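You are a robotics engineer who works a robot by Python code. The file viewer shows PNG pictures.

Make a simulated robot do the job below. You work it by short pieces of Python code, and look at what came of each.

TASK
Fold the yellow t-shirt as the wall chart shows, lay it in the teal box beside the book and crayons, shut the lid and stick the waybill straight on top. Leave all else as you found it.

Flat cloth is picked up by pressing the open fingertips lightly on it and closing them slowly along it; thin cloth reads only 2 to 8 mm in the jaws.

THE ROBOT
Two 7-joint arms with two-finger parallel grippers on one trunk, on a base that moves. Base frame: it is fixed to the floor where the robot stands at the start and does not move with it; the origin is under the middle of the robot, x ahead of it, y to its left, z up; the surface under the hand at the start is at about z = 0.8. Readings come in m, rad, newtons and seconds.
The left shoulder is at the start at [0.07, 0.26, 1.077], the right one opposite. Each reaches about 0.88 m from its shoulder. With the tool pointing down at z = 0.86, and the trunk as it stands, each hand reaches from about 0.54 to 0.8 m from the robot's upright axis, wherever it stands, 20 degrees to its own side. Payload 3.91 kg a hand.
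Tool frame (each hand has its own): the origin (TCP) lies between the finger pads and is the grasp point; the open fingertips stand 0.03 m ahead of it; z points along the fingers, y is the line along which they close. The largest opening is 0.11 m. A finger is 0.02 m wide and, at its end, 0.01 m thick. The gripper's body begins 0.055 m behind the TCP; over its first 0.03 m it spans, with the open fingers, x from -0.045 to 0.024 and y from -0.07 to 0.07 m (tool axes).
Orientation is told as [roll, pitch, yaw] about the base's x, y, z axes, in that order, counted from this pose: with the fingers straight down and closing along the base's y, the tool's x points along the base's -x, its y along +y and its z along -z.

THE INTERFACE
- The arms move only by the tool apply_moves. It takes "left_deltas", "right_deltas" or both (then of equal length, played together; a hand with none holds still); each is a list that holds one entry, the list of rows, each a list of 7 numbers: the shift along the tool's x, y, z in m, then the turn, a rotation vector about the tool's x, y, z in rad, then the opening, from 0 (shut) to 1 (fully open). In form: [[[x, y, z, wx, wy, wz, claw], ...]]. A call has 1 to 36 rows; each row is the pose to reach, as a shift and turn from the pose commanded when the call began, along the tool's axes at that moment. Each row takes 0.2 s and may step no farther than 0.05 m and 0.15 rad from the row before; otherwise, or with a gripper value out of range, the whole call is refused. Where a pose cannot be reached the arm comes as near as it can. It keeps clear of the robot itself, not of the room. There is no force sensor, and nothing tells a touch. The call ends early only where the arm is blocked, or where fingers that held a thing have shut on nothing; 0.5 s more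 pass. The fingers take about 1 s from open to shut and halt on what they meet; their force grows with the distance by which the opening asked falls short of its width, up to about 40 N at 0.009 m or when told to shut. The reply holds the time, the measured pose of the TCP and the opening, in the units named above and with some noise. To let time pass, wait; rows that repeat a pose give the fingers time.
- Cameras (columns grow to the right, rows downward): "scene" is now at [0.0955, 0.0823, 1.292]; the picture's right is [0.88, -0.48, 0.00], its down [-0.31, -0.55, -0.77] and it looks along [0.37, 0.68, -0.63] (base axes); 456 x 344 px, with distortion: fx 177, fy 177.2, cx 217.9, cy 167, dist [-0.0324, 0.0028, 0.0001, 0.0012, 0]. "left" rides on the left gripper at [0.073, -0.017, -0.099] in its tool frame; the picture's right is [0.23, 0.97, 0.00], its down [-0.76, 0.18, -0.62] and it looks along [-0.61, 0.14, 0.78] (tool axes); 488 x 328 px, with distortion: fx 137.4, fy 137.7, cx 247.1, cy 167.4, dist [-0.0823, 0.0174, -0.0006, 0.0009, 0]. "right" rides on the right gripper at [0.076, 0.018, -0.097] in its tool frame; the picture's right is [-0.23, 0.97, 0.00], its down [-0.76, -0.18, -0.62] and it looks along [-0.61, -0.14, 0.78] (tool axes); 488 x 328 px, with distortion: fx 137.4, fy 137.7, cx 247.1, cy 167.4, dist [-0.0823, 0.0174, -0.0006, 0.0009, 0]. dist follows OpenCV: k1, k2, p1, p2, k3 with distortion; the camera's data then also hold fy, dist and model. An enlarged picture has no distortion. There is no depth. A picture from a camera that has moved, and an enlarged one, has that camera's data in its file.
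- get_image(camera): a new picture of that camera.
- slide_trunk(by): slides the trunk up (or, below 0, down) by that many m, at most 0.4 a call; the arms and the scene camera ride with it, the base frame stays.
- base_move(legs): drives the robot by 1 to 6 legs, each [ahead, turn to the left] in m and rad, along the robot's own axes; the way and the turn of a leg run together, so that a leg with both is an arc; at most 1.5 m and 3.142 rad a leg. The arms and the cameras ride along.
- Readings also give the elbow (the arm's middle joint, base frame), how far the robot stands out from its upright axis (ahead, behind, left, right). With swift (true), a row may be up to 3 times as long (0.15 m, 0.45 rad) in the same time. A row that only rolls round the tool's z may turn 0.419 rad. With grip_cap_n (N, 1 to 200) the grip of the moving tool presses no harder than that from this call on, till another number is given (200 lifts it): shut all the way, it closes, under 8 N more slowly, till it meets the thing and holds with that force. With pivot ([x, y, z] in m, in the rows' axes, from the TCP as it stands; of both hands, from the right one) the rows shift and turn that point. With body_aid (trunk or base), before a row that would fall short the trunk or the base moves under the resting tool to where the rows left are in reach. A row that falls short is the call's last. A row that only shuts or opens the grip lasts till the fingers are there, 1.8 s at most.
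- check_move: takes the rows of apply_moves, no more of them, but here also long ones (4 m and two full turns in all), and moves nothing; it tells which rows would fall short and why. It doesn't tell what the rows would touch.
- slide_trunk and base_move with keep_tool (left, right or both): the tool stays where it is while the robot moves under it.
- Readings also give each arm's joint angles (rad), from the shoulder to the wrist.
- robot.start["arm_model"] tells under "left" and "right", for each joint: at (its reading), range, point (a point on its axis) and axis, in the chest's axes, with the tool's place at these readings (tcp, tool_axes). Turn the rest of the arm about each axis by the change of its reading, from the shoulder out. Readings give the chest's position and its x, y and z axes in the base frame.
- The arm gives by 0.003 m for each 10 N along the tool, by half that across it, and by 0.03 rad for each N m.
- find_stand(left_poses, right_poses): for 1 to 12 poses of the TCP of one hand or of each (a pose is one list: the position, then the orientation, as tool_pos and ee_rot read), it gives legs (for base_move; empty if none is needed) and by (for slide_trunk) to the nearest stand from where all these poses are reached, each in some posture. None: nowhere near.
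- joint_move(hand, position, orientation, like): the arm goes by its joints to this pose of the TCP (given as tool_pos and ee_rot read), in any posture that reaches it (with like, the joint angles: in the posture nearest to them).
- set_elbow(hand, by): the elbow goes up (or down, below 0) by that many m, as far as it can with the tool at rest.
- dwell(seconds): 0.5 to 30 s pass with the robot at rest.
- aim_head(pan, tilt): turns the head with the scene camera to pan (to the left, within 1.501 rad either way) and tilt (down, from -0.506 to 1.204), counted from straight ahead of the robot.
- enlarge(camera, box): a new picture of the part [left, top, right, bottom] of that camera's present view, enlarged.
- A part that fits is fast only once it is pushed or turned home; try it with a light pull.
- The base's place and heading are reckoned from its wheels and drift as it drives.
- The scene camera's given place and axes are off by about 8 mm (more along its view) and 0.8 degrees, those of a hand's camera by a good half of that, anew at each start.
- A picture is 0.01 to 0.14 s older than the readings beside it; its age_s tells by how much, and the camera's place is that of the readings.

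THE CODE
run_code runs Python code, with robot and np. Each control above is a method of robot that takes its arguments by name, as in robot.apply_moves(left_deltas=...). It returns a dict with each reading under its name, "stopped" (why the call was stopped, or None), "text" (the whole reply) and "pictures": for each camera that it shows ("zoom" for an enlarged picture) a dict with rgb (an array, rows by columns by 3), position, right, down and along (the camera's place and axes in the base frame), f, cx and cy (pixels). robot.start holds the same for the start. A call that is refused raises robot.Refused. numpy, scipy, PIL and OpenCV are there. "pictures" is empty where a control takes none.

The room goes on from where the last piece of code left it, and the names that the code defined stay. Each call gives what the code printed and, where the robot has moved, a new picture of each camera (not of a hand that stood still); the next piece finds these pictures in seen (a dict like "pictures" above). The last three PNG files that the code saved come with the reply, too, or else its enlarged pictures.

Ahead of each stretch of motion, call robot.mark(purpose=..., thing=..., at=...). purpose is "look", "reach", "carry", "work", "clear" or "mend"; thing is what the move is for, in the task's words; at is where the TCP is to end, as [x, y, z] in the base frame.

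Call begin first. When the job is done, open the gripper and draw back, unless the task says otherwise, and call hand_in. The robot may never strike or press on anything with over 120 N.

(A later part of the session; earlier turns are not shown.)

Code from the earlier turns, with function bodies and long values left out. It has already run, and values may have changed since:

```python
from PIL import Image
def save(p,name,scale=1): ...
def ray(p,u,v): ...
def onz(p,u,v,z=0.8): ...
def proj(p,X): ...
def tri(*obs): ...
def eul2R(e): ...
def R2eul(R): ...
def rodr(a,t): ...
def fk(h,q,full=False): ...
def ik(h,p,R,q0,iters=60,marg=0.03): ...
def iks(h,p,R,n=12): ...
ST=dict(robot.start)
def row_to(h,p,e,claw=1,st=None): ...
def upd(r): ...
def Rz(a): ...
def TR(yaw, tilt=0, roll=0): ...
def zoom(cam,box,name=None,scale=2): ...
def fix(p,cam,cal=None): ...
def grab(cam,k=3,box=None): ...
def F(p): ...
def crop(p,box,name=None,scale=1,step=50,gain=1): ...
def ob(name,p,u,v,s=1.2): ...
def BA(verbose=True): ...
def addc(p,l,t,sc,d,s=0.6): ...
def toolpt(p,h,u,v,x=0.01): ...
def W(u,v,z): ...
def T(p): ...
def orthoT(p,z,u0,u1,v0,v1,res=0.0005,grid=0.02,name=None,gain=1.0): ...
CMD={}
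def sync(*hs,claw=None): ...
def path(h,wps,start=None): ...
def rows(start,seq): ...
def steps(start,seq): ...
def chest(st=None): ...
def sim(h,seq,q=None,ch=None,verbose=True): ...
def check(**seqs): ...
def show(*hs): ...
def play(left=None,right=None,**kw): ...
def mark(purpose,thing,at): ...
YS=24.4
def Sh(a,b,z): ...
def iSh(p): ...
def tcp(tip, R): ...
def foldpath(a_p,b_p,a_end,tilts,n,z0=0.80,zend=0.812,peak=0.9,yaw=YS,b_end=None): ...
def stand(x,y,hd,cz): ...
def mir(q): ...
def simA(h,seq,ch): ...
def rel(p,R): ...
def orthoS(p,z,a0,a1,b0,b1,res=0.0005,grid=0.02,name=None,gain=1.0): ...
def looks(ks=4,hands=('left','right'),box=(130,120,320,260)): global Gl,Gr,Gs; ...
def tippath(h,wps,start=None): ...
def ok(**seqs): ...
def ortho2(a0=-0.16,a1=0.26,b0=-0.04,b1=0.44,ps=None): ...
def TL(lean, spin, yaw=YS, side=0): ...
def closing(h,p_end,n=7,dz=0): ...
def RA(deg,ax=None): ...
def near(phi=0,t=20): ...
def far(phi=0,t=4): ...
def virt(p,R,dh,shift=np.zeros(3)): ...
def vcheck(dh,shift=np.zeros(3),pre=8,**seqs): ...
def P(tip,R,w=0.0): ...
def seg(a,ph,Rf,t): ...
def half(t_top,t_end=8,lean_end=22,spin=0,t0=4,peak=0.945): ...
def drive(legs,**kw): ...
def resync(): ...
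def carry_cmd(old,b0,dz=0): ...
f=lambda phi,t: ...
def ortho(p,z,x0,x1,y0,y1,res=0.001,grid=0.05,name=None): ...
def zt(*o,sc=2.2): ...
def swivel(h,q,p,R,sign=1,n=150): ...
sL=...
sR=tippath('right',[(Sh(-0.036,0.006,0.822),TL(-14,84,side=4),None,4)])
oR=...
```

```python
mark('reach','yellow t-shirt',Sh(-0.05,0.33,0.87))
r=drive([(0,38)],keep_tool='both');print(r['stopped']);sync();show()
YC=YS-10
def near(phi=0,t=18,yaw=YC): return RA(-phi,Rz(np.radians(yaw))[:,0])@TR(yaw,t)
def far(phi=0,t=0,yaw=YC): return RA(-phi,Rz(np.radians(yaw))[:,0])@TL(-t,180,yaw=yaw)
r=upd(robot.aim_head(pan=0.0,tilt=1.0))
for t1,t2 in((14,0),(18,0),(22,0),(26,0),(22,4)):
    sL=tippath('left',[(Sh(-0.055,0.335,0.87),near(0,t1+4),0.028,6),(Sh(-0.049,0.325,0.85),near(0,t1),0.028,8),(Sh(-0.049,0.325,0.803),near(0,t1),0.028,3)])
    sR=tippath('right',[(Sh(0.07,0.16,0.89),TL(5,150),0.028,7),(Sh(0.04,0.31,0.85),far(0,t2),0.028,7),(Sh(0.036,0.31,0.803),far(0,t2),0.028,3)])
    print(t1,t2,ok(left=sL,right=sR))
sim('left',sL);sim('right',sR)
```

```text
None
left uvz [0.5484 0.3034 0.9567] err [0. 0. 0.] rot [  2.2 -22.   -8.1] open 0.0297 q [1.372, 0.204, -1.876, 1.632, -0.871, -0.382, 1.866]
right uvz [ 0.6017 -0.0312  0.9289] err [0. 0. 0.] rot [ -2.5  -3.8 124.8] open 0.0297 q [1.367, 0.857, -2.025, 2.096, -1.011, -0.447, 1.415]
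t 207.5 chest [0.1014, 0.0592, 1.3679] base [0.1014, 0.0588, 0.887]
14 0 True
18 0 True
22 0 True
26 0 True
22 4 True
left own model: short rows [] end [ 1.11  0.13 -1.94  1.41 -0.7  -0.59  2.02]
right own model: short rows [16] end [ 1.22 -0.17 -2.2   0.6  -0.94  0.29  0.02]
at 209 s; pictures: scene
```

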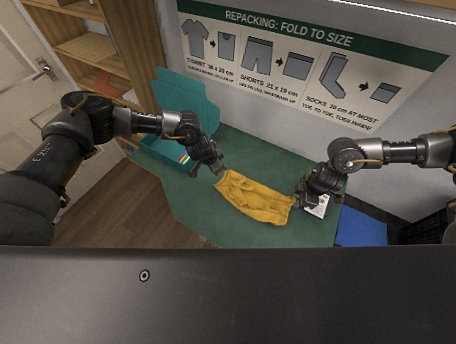

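```python
Gs=grab('scene',5,(200,155,305,235));Gl=grab('left',3,(100,0,340,190))
Image.fromarray(np.hstack([orthoS(p,0.803,-0.14,0.09,0.2,0.38,res=0.0003,grid=0.01) for p in(Gs,Gl)])).save('z1.png')
sL=tippath('left',[(Sh(-0.055,0.335,0.875),near(0,20),0.028,6),(Sh(-0.049,0.325,0.85),near(0,16),0.028,8)])
sR=tippath('right',[(Sh(0.07,0.16,0.89),TL(5,150),0.028,7),(Sh(0.04,0.31,0.85),far(0,0),0.028,7)])
if ok(left=sL,right=sR) and play(left=sL,right=sR):
    Gl=grab('left',3,(100,0,380,190));Gr=grab('right',3,(100,0,380,190))
    Image.fromarray(np.hstack([orthoS(p,0.803,-0.14,0.09,0.2,0.38,res=0.0003,grid=0.01) for p in(Gl,Gr)])).save('z2.png')
```

```text
Traceback (most recent call last):
  File "code75", line 6, in <module>
    if ok(left=sL,right=sR) and play(left=sL,right=sR):
                                ~~~~^^^^^^^^^^^^^^^^^^
  File "code16", line 51, in play
    assert kw.get('swift') or (a<=0.0499 and b<=0.1499),(h,a,b)
           ^^^^^^^^^^^^^^^^^^^^^^^^^^^^^^^^^^^^^^^^^^^^
AssertionError: ('right', np.float64(0.03125766855329086), 0.16008547198689382)
at 209 s; pictures: scene, z1.png
```

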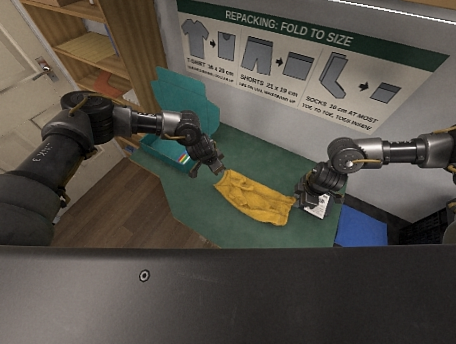

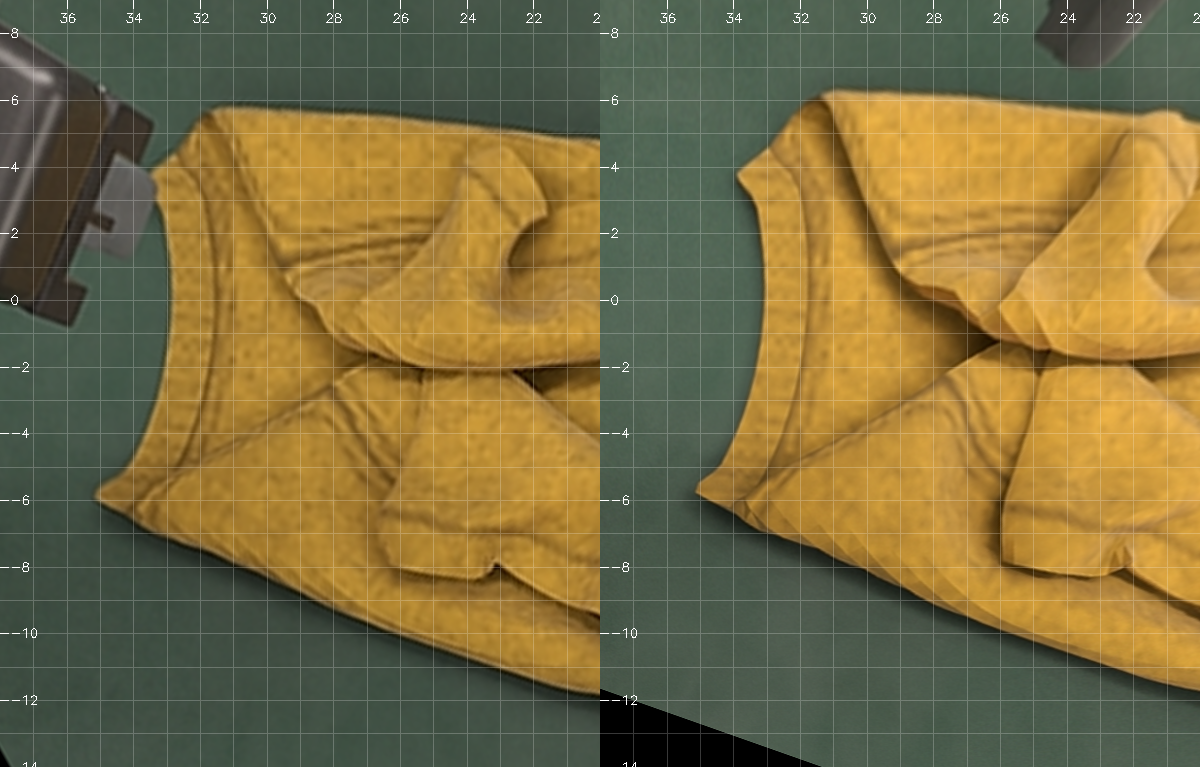

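```python
sL=tippath('left',[(Sh(-0.055,0.333,0.875),near(2,18),0.03,8),(Sh(-0.049,0.317,0.85),near(2,14),0.03,8)])
sR=tippath('right',[(Sh(0.07,0.16,0.89),TL(5,140),0.03,8),(Sh(0.036,0.308,0.85),far(3,0),0.03,8)])
if ok(left=sL,right=sR) and play(left=sL,right=sR):
    Gl=grab('left',3,(100,0,380,190));Gr=grab('right',3,(100,0,380,190))
    Image.fromarray(np.hstack([orthoS(p,0.803,-0.14,0.09,0.2,0.38,res=0.0003,grid=0.01) for p in(Gl,Gr)])).save('z2.png')
H0=np.degrees(ST['robot x, y, heading'][2])
def pair(ac,bc,z,phi,yaw,t1=14,t2=0,w=0.0,sep=0.085):
    d=Rz(np.radians(yaw))[:,0]*sep/2;c=Sh(ac,bc,z);Rn,Rf=near(phi,t1,yaw),far(phi,t2,yaw)
    return (c-d-0.03*Rn[:,2],Rn,w/0.11),(c+d-0.03*Rf[:,2],Rf,w/0.11)
def vcheck(dh,dz=0,pre=6,**seqs):
    out={}
    for h,s in seqs.items():
        v=[virt(p,R,dh,np.array([0,0,dz]))+(c,) for p,R,c in s]
        out[h]=path(h,[(v[0][0],v[0][1],None,pre)])+v[1:]
    n=max(len(s) for s in out.values());idx=np.unique(np.linspace(0,n-1,min(n,36)).round().astype(int))
    t=robot.check_move(**{h+'_deltas':[rows(CMD[h],[s[min(i,len(s)-1)] for i in idx])] for h,s in out.items()})['text']
    return 'ok' if 'every' in t else ('L' if 'left hand' in t else '')+('R' if 'right hand' in t else '')+('x' if 'other arm' in t else '')
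key=[(-0.007,0.3125,0.803,3,YC),(-0.012,0.38,0.81,0,YC+3),(-0.02,0.29,0.90,-6,YC+5),(-0.028,0.21,0.955,-12,YC+7),(-0.034,0.125,0.90,-18,YC+9),(-0.037,0.045,0.84,-22,YS)]
for dz in(0,-0.1):
    print('trunk',dz)
    for k in key:
        L,R_=pair(*k);print(k[1],' '.join('%d:%s'%(hd,vcheck(hd-H0,dz,left=[L],right=[R_])) for hd in range(0,76,5)))
```

```text
left uvz [0.5349 0.284  0.8795] err [ 0.6 -0.3  0.4] rot [ -2.  -13.9  15.1] open 0.0297 q [1.216, 0.079, -1.869, 1.414, -0.965, -0.424, 2.196]
right uvz [0.6268 0.2839 0.8804] err [-0.3 -0.   0.4] rot [   3.     0.  -165.7] open 0.0297 q [1.337, -0.15, -2.175, 0.803, -1.045, 0.208, 0.136]
t 213.2 chest [0.1014, 0.0593, 1.3674] base [0.1014, 0.0588, 0.887]
trunk 0
0.3125 0:R 5:R 10:R 15:R 20:R 25:R 30:R 35:R 40:R 45:ok 50:ok 55:ok 60:ok 65:ok 70:ok 75:L
0.38 0:R 5:R 10:R 15:R 20:R 25:R 30:R 35:R 40:R 45:R 50:ok 55:ok 60:ok 65:ok 70:ok 75:L
0.29 0:LRx 5:LR 10:LR 15:LR 20:LR 25:LR 30:R 35:ok 40:ok 45:ok 50:ok 55:ok 60:ok 65:ok 70:ok 75:L
0.21 0:LR 5:LR 10:LR 15:LRx 20:LRx 25:L 30:L 35:L 40:L 45:L 50:ok 55:ok 60:L 65:L 70:L 75:L
0.125 0:LR 5:LR 10:LR 15:L 20:L 25:L 30:L 35:L 40:L 45:L 50:L 55:L 60:L 65:L 70:L 75:L
0.045 0:LR 5:LRx 10:L 15:L 20:L 25:L 30:L 35:L 40:L 45:L 50:L 55:L 60:L 65:L 70:L 75:L
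trunk -0.1
0.3125 0:R 5:R 10:R 15:R 20:R 25:R 30:R 35:R 40:ok 45:ok 50:ok 55:ok 60:ok 65:ok 70:ok 75:ok
0.38 0:R 5:R 10:R 15:R 20:R 25:R 30:R 35:R 40:R 45:R 50:ok 55:ok 60:ok 65:ok 70:ok 75:ok
0.29 0:LR 5:LR 10:LR 15:LR 20:LR 25:LR 30:Lx 35:L 40:ok 45:ok 50:ok 55:ok 60:ok 65:ok 70:ok 75:L
0.21 0:LRx 5:LRx 10:LRx 15:LRx 20:LRx 25:LRx 30:L 35:L 40:L 45:L 50:L 55:ok 60:L 65:L 70:L 75:L
0.125 0:LRx 5:LRx 10:LRx 15:LRx 20:LRx 25:L 30:L 35:L 40:L 45:L 50:L 55:L 60:L 65:L 70:L 75:L
0.045 0:LRx 5:LRx 10:L 15:L 20:L 25:L 30:L 35:L 40:L 45:L 50:L 55:L 60:L 65:L 70:L 75:L
at 213 s; pictures: scene, right, left, z2.png
```

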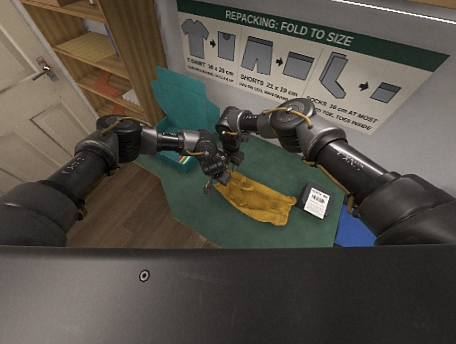

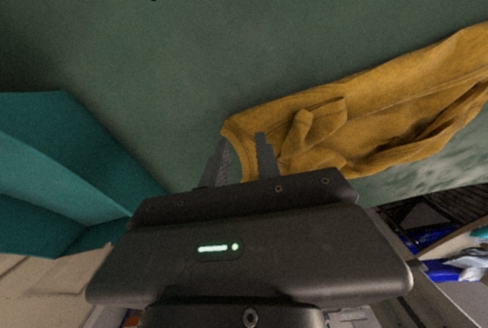

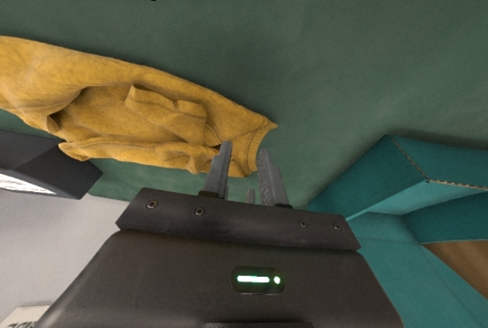

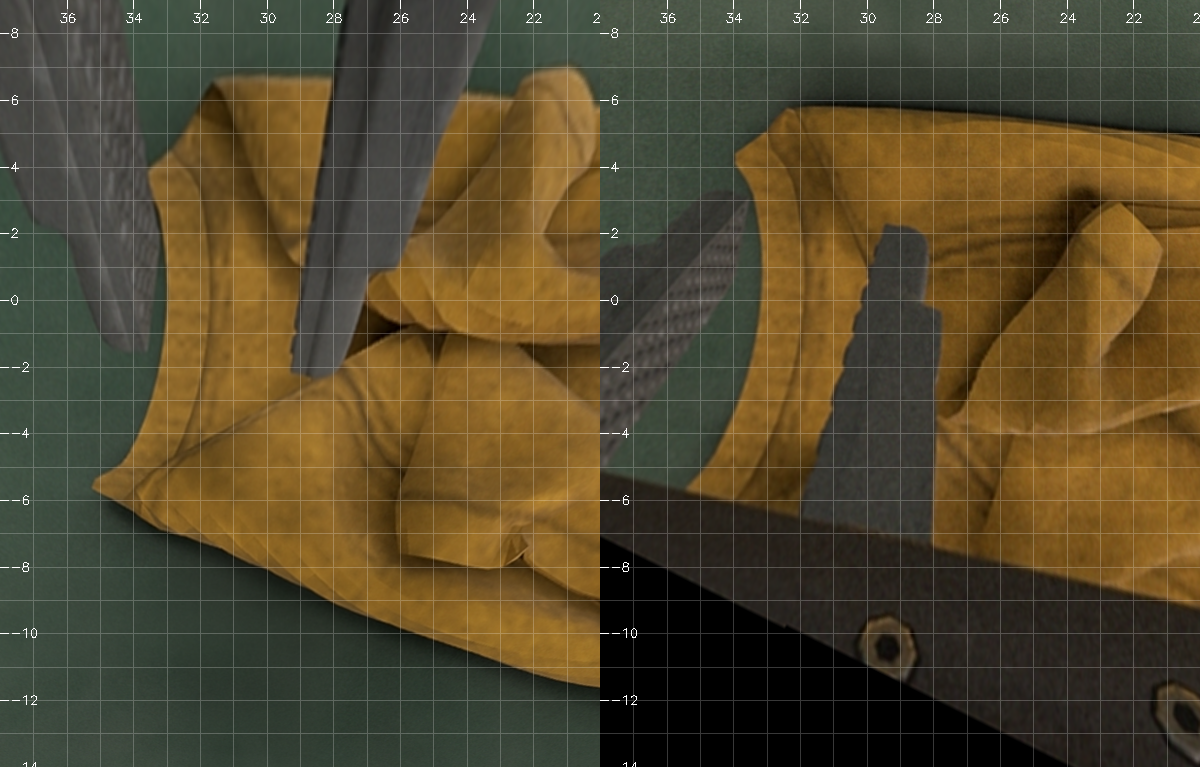

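```python
def vtext(dh,dz=0,pre=6,**seqs):
    out={}
    for h,s in seqs.items():
        v=[virt(p,R,dh,np.array([0,0,dz]))+(c,) for p,R,c in s]
        out[h]=path(h,[(v[0][0],v[0][1],None,pre)])+v[1:]
    n=max(len(s) for s in out.values());idx=np.unique(np.linspace(0,n-1,min(n,36)).round().astype(int))
    return robot.check_move(**{h+'_deltas':[rows(CMD[h],[s[min(i,len(s)-1)] for i in idx])] for h,s in out.items()})['text'][:330]
L,R_=pair(*key[-1]);print(vtext(15-H0,left=[L],right=[R_]));print(vtext(25-H0,left=[L],right=[R_]))
for k in key[3:]:
  for phi in(0,-10,-20):
    for t1,t2 in((14,0),(6,8)):
      L,R_=pair(k[0],k[1],k[2],phi,k[4],t1,t2);print(k[1],phi,t1,' '.join('%d:%s'%(hd,vcheck(hd-H0,0,left=[L],right=[R_])) for hd in range(10,56,5)))
```

```text
left hand would fall short: row 5, 6 (row 5: joint 5, 7 at its end (1 is at the shoulder); short by 0.012 m and 0.14 rad; another posture of the arm reaches the last pose; with body_aid the robot looks for a place from which the rows are in reach)
left hand would fall short: row 5, 6 (row 5: the arm would meet the robot's body; short by 0.004 m and 0.035 rad; no clear posture reaches the last pose from here; it does with the tool turned by [-0.175, -0.175, -0.052] rad about the base axes; with body_aid the robot looks for a place from which the rows are in reach)
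0.21 0 14 10:LR 15:LR 20:LRx 25:LRx 30:L 35:L 40:ok 45:ok 50:ok 55:ok
0.21 0 6 10:LR 15:LRx 20:LR 25:LRx 30:Lx 35:ok 40:ok 45:ok 50:ok 55:ok
0.21 -10 14 10:LR 15:LRx 20:LRx 25:L 30:L 35:L 40:L 45:ok 50:ok 55:ok
0.21 -10 6 10:LRx 15:LR 20:LRx 25:Lx 30:L 35:L 40:ok 45:ok 50:ok 55:L
0.21 -20 14 10:LRx 15:LRx 20:LRx 25:L 30:L 35:L 40:L 45:L 50:L 55:L
0.21 -20 6 10:LR 15:LRx 20:Lx 25:L 30:L 35:L 40:L 45:ok 50:L 55:L
0.125 0 14 10:LR 15:LRx 20:LRx 25:Lx 30:L 35:L 40:ok 45:ok 50:ok 55:L
0.125 0 6 10:LR 15:LRx 20:LRx 25:L 30:L 35:ok 40:ok 45:ok 50:ok 55:L
0.125 -10 14 10:LR 15:LRx 20:L 25:L 30:L 35:L 40:L 45:L 50:L 55:L
0.125 -10 6 10:LR 15:LR 20:L 25:L 30:L 35:L 40:ok 45:L 50:L 55:L
0.125 -20 14 10:LR 15:L 20:L 25:L 30:L 35:L 40:L 45:L 50:L 55:L
0.125 -20 6 10:LR 15:LRx 20:L 25:L 30:L 35:L 40:L 45:L 50:L 55:L
0.045 0 14 10:Lx 15:L 20:L 25:Lx 30:ok 35:ok 40:L 45:L 50:L 55:L
0.045 0 6 10:LR 15:L 20:ok 25:ok 30:ok 35:ok 40:L 45:L 50:L 55:L
0.045 -10 14 10:L 15:L 20:L 25:L 30:L 35:L 40:L 45:L 50:L 55:L
0.045 -10 6 10:Lx 15:L 20:L 25:ok 30:L 35:L 40:L 45:L 50:L 55:L
0.045 -20 14 10:L 15:L 20:L 25:L 30:L 35:L 40:L 45:L 50:L 55:L
0.045 -20 6 10:L 15:Lx 20:L 25:L 30:L 35:L 40:L 45:L 50:L 55:L
at 213 s; pictures: scene
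```

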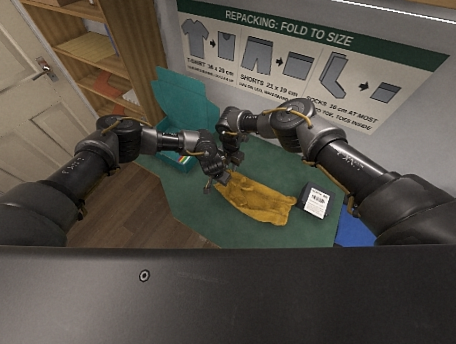

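```python
Ac=Rz(np.radians(YC))[:,0];Bc=Rz(np.radians(YC))[:,1]
Rn,Rf=near(2.5,12),far(3.5,0)
pn=tcp(Sh(-0.047,0.3185,0.8015),Rn);pf=tcp(Sh(0.036,0.3095,0.802),Rf)
sL=path('left',[(pn+[0,0,0.01],Rn,0.03,3),(pn,Rn,0.03,2)]);sR=path('right',[(pf+[0,0,0.01],Rf,0.03,3),(pf,Rf,0.03,2)])
dL=path('left',[(pn+0.07*Bc+[0,0,0.01],Rn,0.0,5)],start=sL[-1]);dR=path('right',[(pf+0.07*Bc+[0,0,0.01],Rf,0.0,5)],start=sR[-1])
print(ok(left=sL+dL,right=sR+dR))
mark('reach','yellow t-shirt',pn)
if ok(left=sL,right=sR) and play(left=sL,right=sR):
    a=grab('left',3,(150,60,350,210));b=grab('right',3,(150,60,350,210));save(a,'z1.png',1.3);save(b,'z2.png',1.3)
```

```text
right hand would fall short: row 7, 8, 9, 10 (row 7: joint 2, 3 at its end (1 is at the shoulder); short by 0.013 m and 0.0 rad; the last pose is in reach with the trunk moved by -0.05 m; with body_aid the robot looks for a place from which the rows are in reach)
False
left uvz [0.5378 0.2863 0.8349] err [0.6 0.2 2.4] rot [ -2.6 -12.1  15. ] open 0.0297 q [1.141, 0.037, -1.895, 1.234, -0.894, -0.367, 2.07]
right uvz [0.6266 0.2863 0.8338] err [-0.3  0.6  1.9] rot [   3.4    0.2 -165.7] open 0.0297 q [1.197, -0.274, -2.325, 0.473, -0.983, 0.353, 0.049]
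t 214.5 chest [0.1004, 0.0586, 1.3675] base [0.1014, 0.0588, 0.887]
at 214 s; pictures: scene, right, left, z1.png, z2.png
```

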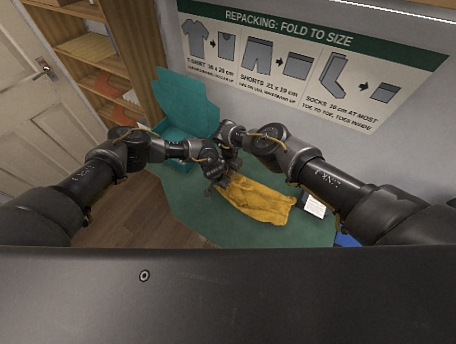

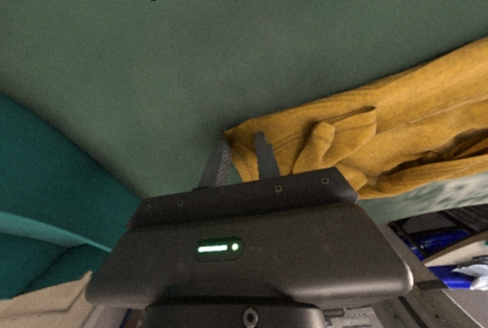

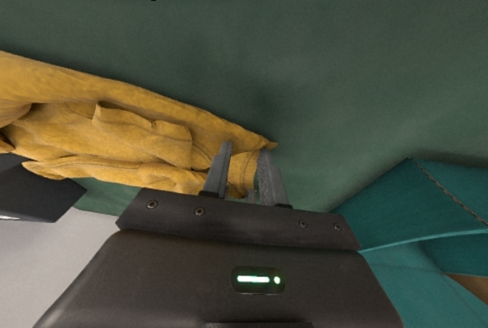

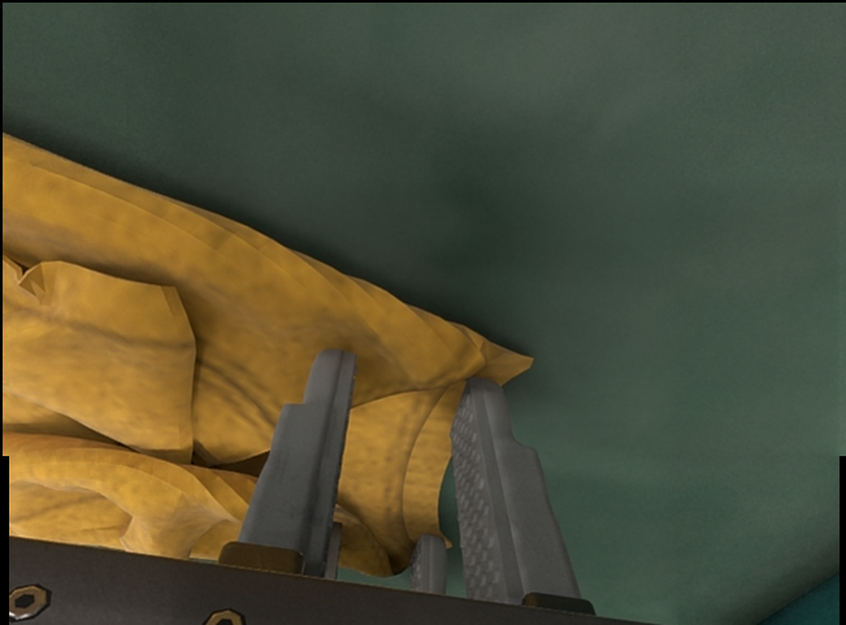

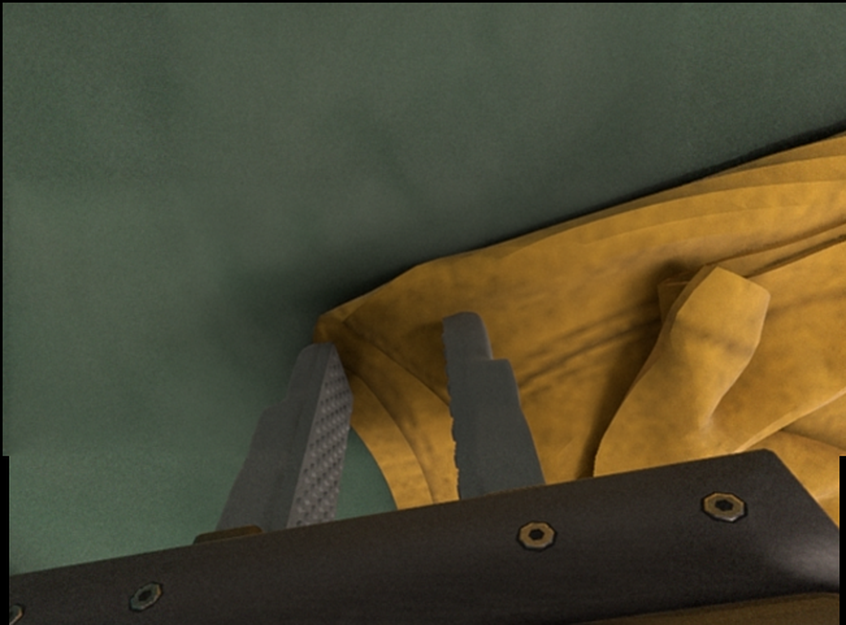

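```python
def closing2(h,R,shift,n=7,dz=0):
    p0,R0_,c=CMD[h];w0=c*0.11;tip=p0+0.03*R0_[:,2]+[0,0,dz];p0=tip-0.03*R[:,2];pe=p0+shift
    ws=np.linspace(w0,0.013,n+1)[1:]
    return [(p0,R,c)]+[(p0+shift*(w0-w)/w0,R,w/0.11) for w in ws]+[(p0+0.85*shift,R,0.0),(pe,R,0.0),(pe,R,0.0)]
cL=closing2('left',near(4.5,12),-0.009*Bc,dz=0.0003);cR=closing2('right',far(5,0),-0.009*Bc)
mark('work','yellow t-shirt',cL[-1][0])
if ok(left=cL,right=cR) and play(left=cL,right=cR):
    a=grab('left',3,(150,60,350,210));b=grab('right',3,(150,60,350,210));save(a,'z1.png',1.3);save(b,'z2.png',1.3)
def tipS(h): p,R,_=CMD[h];return iSh(p+0.03*R[:,2])
print(tipS('left'),tipS('right'))
```

```text
left uvz [0.5368 0.2787 0.8354] err [0.2 0.5 2.7] rot [ -4.4 -12.3  15.3] open 0.002 q [1.011, 0.073, -1.632, 1.21, -1.002, -0.494, 1.901]
right uvz [0.626  0.2792 0.8346] err [-0.4  1.7  2.7] rot [   4.5    0.2 -165.6] open 0.0022 q [1.203, -0.258, -2.293, 0.496, -1.014, 0.323, 0.03]
t 219.4 chest [0.1002, 0.0587, 1.3674] base [0.1014, 0.0588, 0.887]
[-0.0486  0.3096  0.8035] [0.0344 0.3006 0.802 ]
at 219 s; pictures: scene, right, left, z1.png, z2.png
```

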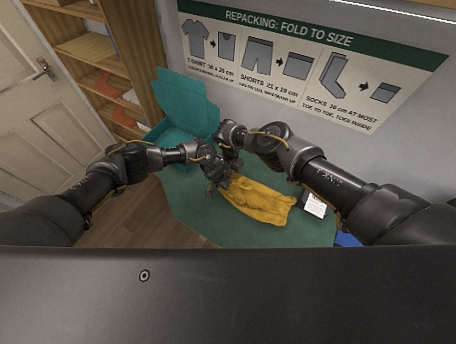

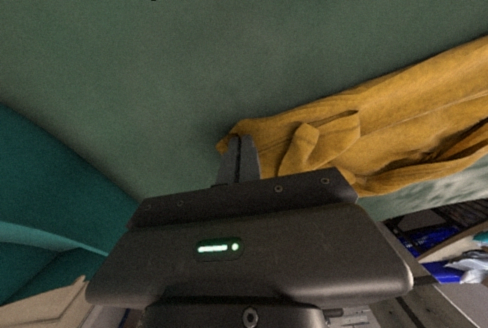

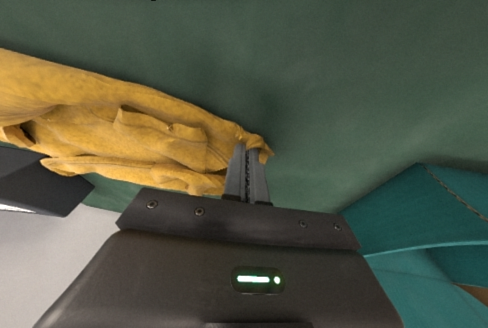

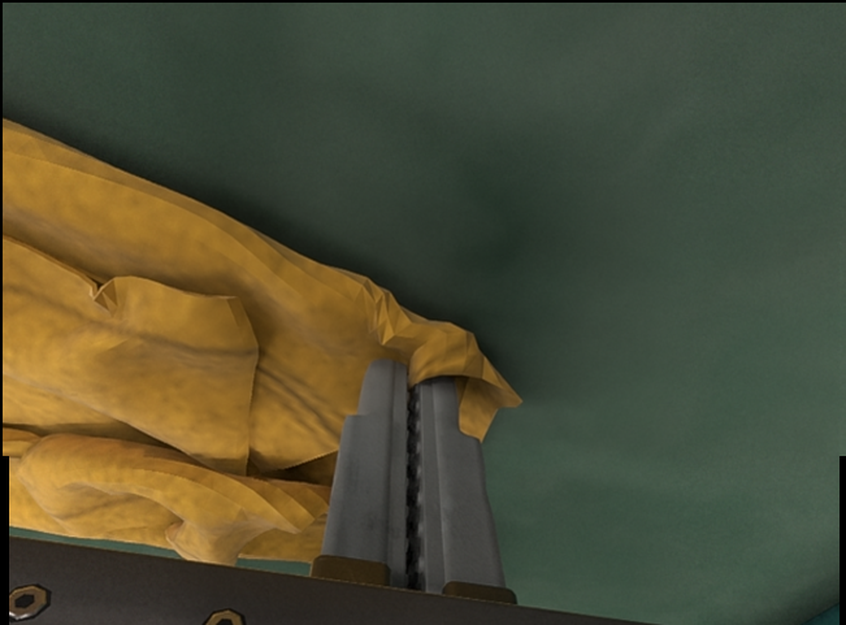

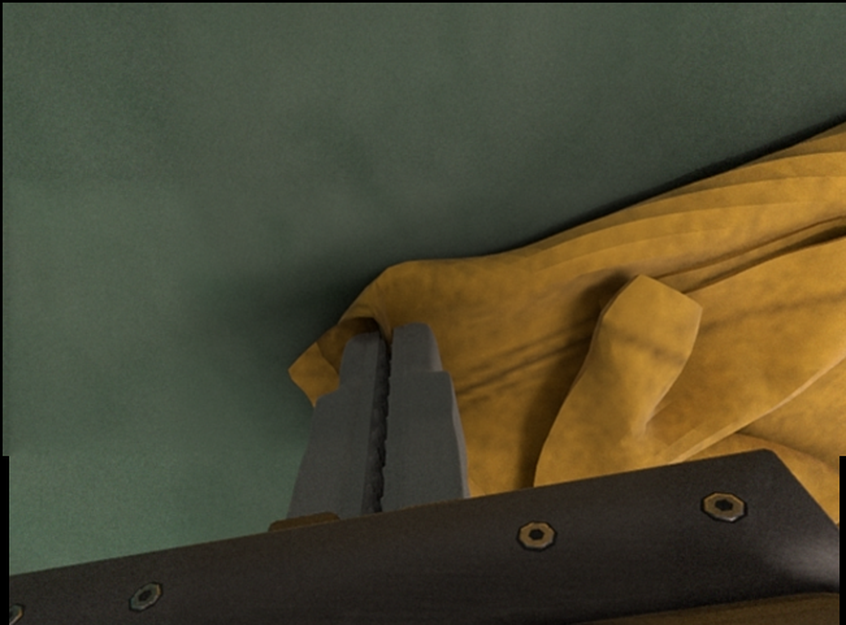

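```python
sL=tippath('left',[(Sh(-0.0486,0.315,0.83),near(3,12),None,3)]);sR=tippath('right',[(Sh(0.0344,0.306,0.83),far(3,0),None,3)])
if ok(left=sL,right=sR) and play(left=sL,right=sR):
    a=grab('left',4,(170,80,330,200));b=grab('right',4,(170,80,330,200));save(a,'z1.png',1.3);save(b,'z2.png',1.3)
    zoom('scene',[200,155,260,205],'z3.png',2)
```

```text
left uvz [0.5367 0.2829 0.8601] err [0.7 0.1 0.8] rot [ -3.3 -12.1  15. ] open 0.002 q [1.044, 0.091, -1.602, 1.285, -1.086, -0.52, 1.97]
right uvz [0.6262 0.2814 0.8602] err [ 0.4 -0.4  0.2] rot [   2.9    0.2 -165.6] open 0.0022 q [1.283, -0.162, -2.162, 0.726, -1.04, 0.187, 0.086]
t 220.4 chest [0.1011, 0.0594, 1.3673] base [0.1014, 0.0587, 0.887]
at 220 s; pictures: scene, right, left, z1.png, z2.png, z3.png
```

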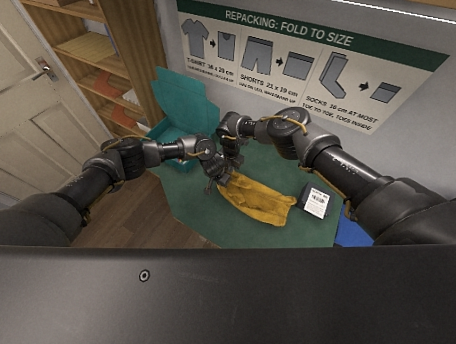

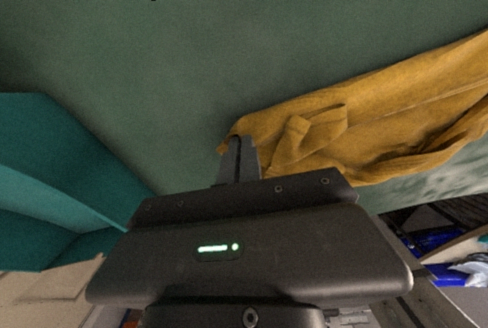

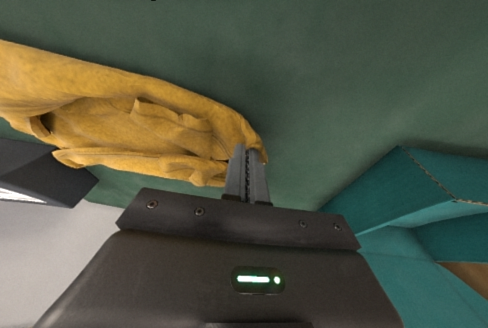

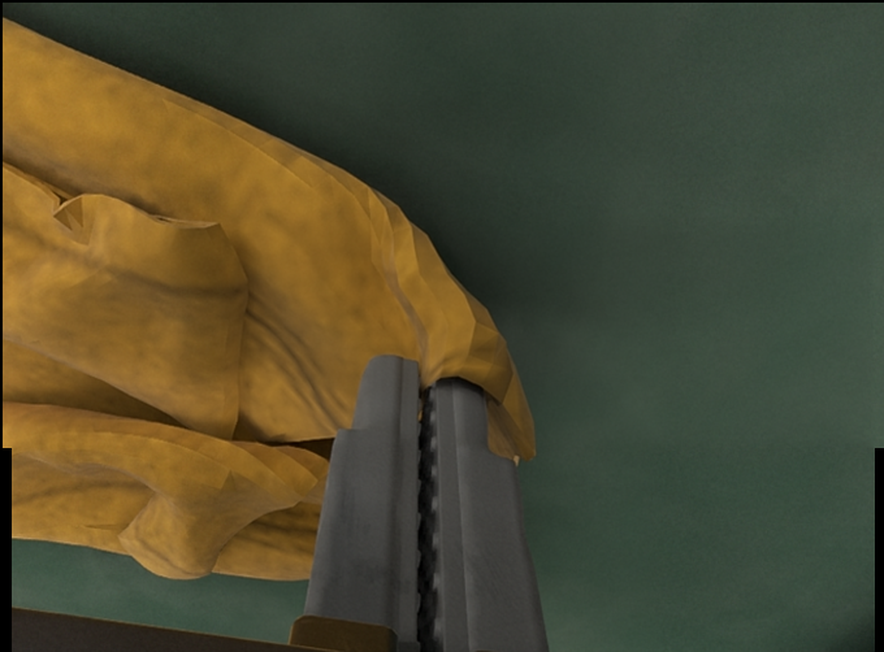

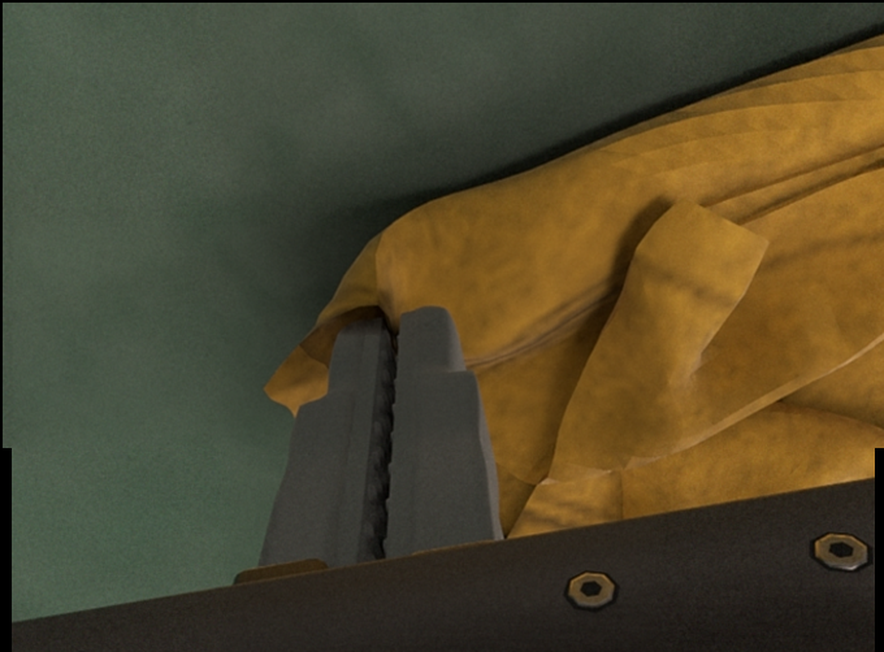

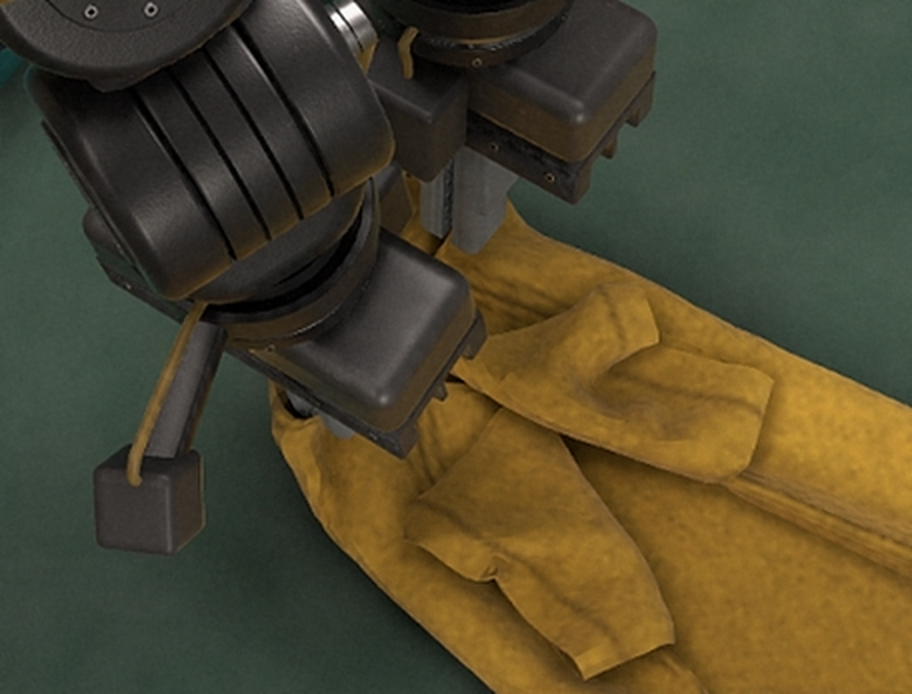

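```python
import inspect
show()
```

```text
left uvz [0.5367 0.2829 0.8601] err [0.7 0.1 0.8] rot [ -3.3 -12.1  15. ] open 0.002 q [1.044, 0.091, -1.602, 1.285, -1.086, -0.52, 1.97]
right uvz [0.6262 0.2814 0.8602] err [ 0.4 -0.4  0.2] rot [   2.9    0.2 -165.6] open 0.0022 q [1.283, -0.162, -2.162, 0.726, -1.04, 0.187, 0.086]
t 220.4 chest [0.1011, 0.0594, 1.3673] base [0.1014, 0.0587, 0.887]
at 220 s; pictures: none, as the robot has not moved
```

```python
looks()
p=robot.get_image(camera='scene')['pictures']['scene']
save(p,'z3.png',2.5)
print(ST.keys())
```

```text
dict_keys(['stopped', 'text', 'time_s', 'left_tool_pos', 'left_ee_rot', 'left_opening', 'left_joint angles', 'left_elbow', 'right_tool_pos', 'right_ee_rot', 'right_opening', 'right_joint angles', 'right_elbow', 'trunk travel left (down, up)', 'robot x, y, heading', 'stands out', 'chest position', 'chest axes', 'head pan, tilt', 'pictures', 'arm_model', "left joints allow a turn about the tool's z of", "right joints allow a turn about the tool's z of", 'stopped in row 10 (left hand)'])
at 220 s; pictures: z1.png, z2.png, z3.png
```

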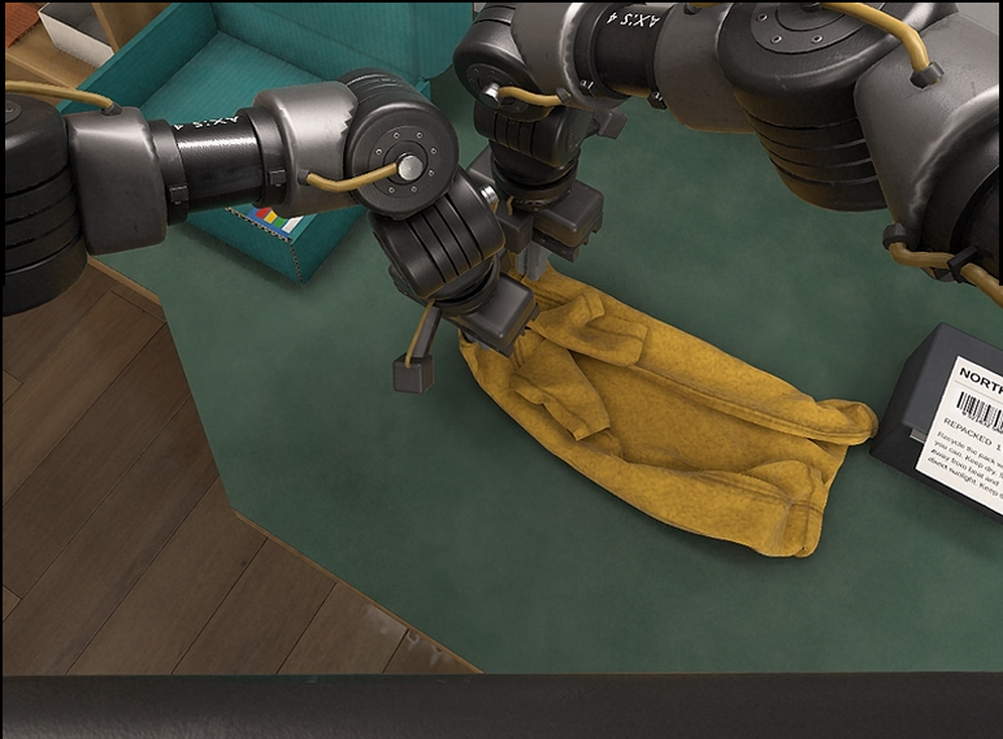

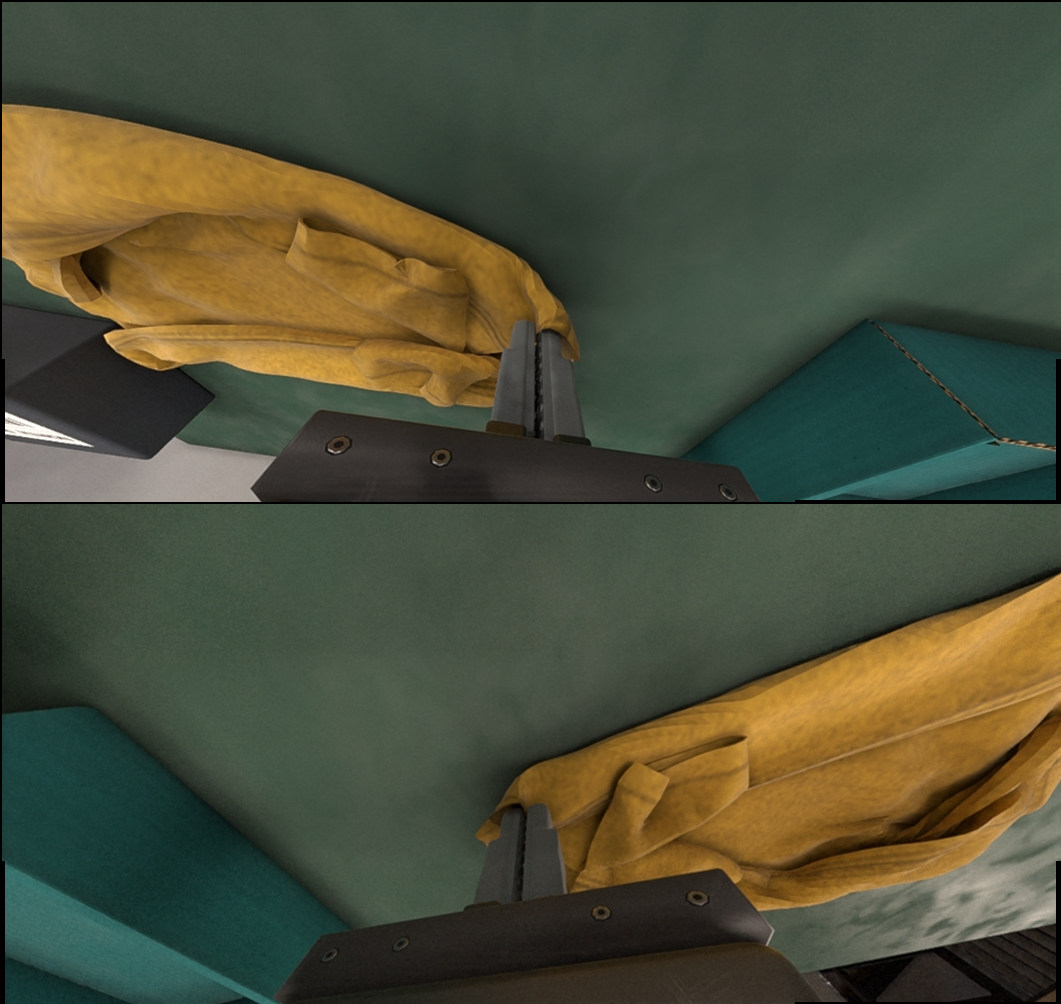

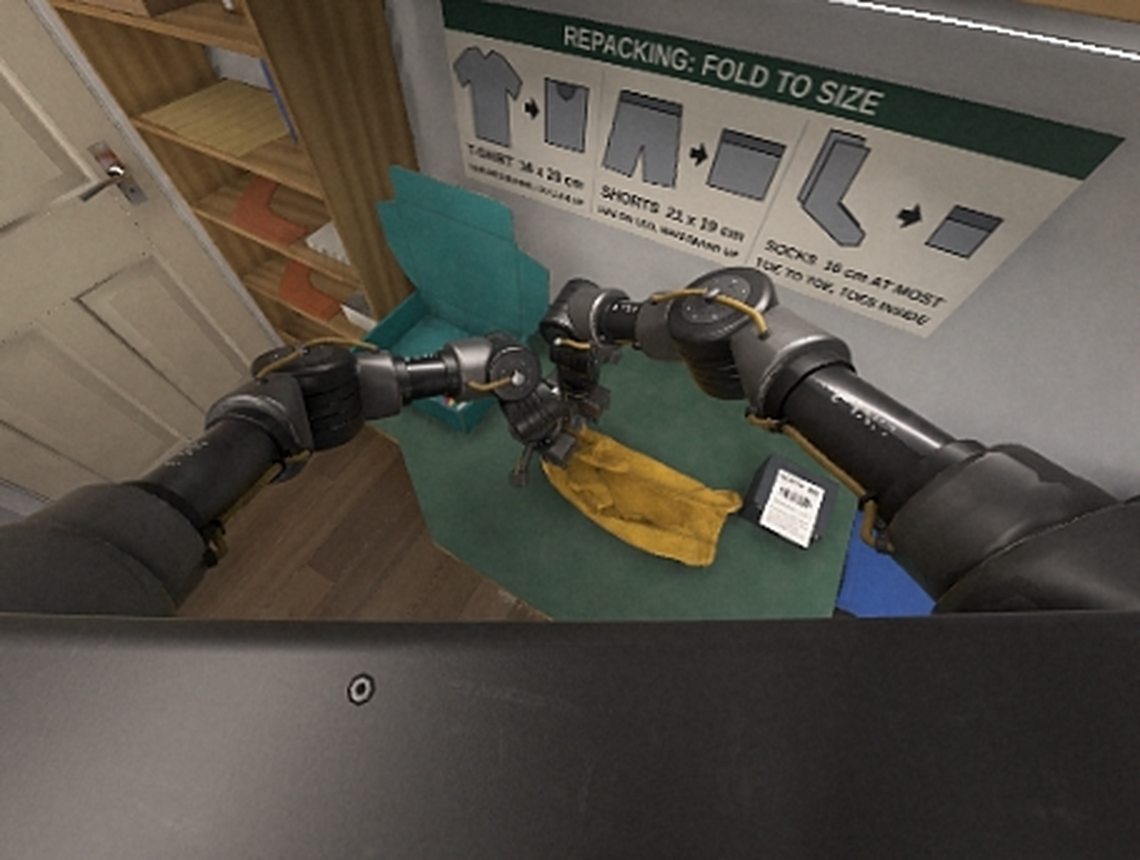

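```python
print(tipS('left'),tipS('right'),H0, np.degrees(ST['robot x, y, heading'][2]))
def ppath(wps,start=None):
    "wps: (a,b,z,phi,yaw,t1,t2,w,sep,rows)"
    L=[];R_=[]
    for a,b,z,phi,yaw,t1,t2,w,sep,n in wps:
        l,r=pair(a,b,z,phi,yaw,t1,t2,w,sep)
        L.append((l[0]+0.03*l[1][:,2],l[1],w,n));R_.append((r[0]+0.03*r[1][:,2],r[1],w,n))
    return tippath('left',L,start=start and start[0]),tippath('right',R_,start=start and start[1])
sep=np.linalg.norm(tipS('left')-tipS('right'));print(sep)
for bb in (.33,.32,.31,.30):
  for zz in (.92,.94):
    for phi in (3,12):
        L,R_=ppath([(-.012,bb,.87,phi,YC+1,12,0,0,sep,4),(-.02,bb-.01,zz,phi,YC+3,12,0,0,sep,5)])
        print(bb,zz,phi,vcheck(0,0,pre=1,left=L,right=R_))
```

```text
[-0.0486  0.315   0.83  ] [0.0344 0.306  0.83  ] 50.82135642810402 50.82135642810402
0.0834865258589672
0.33 0.92 3 ok
0.33 0.92 12 ok
0.33 0.94 3 ok
0.33 0.94 12 R
0.32 0.92 3 ok
0.32 0.92 12 ok
0.32 0.94 3 ok
0.32 0.94 12 ok
0.31 0.92 3 ok
0.31 0.92 12 ok
0.31 0.94 3 ok
0.31 0.94 12 ok
0.3 0.92 3 ok
0.3 0.92 12 ok
0.3 0.94 3 ok
0.3 0.94 12 ok
at 220 s; pictures: scene
```

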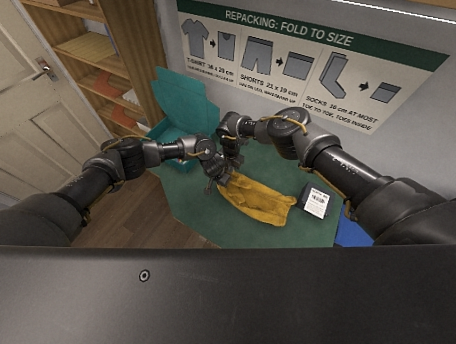

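```python
L,R_=ppath([(-.013,.332,.868,3,YC+1,12,0,0,sep,4),(-.022,.33,.925,3,YC+3,12,0,0,sep,5)])
if ok(left=L,right=R_):
    mark('work','yellow t-shirt',L[-1][0])
    play(left=L,right=R_)
    looks(box=(130,110,330,260))
    ortho2(ps=(Gs,))
```

```text
left uvz [0.5198 0.3011 0.9547] err [0.7 0.2 0.4] rot [ -3.  -12.2  18. ] open 0.002 q [1.23, 0.171, -1.604, 1.593, -1.285, -0.454, 2.332]
right uvz [0.6088 0.2984 0.9551] err [-0.1 -0.7  0.1] rot [   2.9    0.  -162.9] open 0.0022 q [1.464, -0.11, -2.03, 1.009, -1.183, 0.15, 0.183]
t 222.7 chest [0.1011, 0.0592, 1.3681] base [0.1014, 0.0587, 0.887]
at 223 s; pictures: scene, right, left, z1.png, z2.png, z3.png
```

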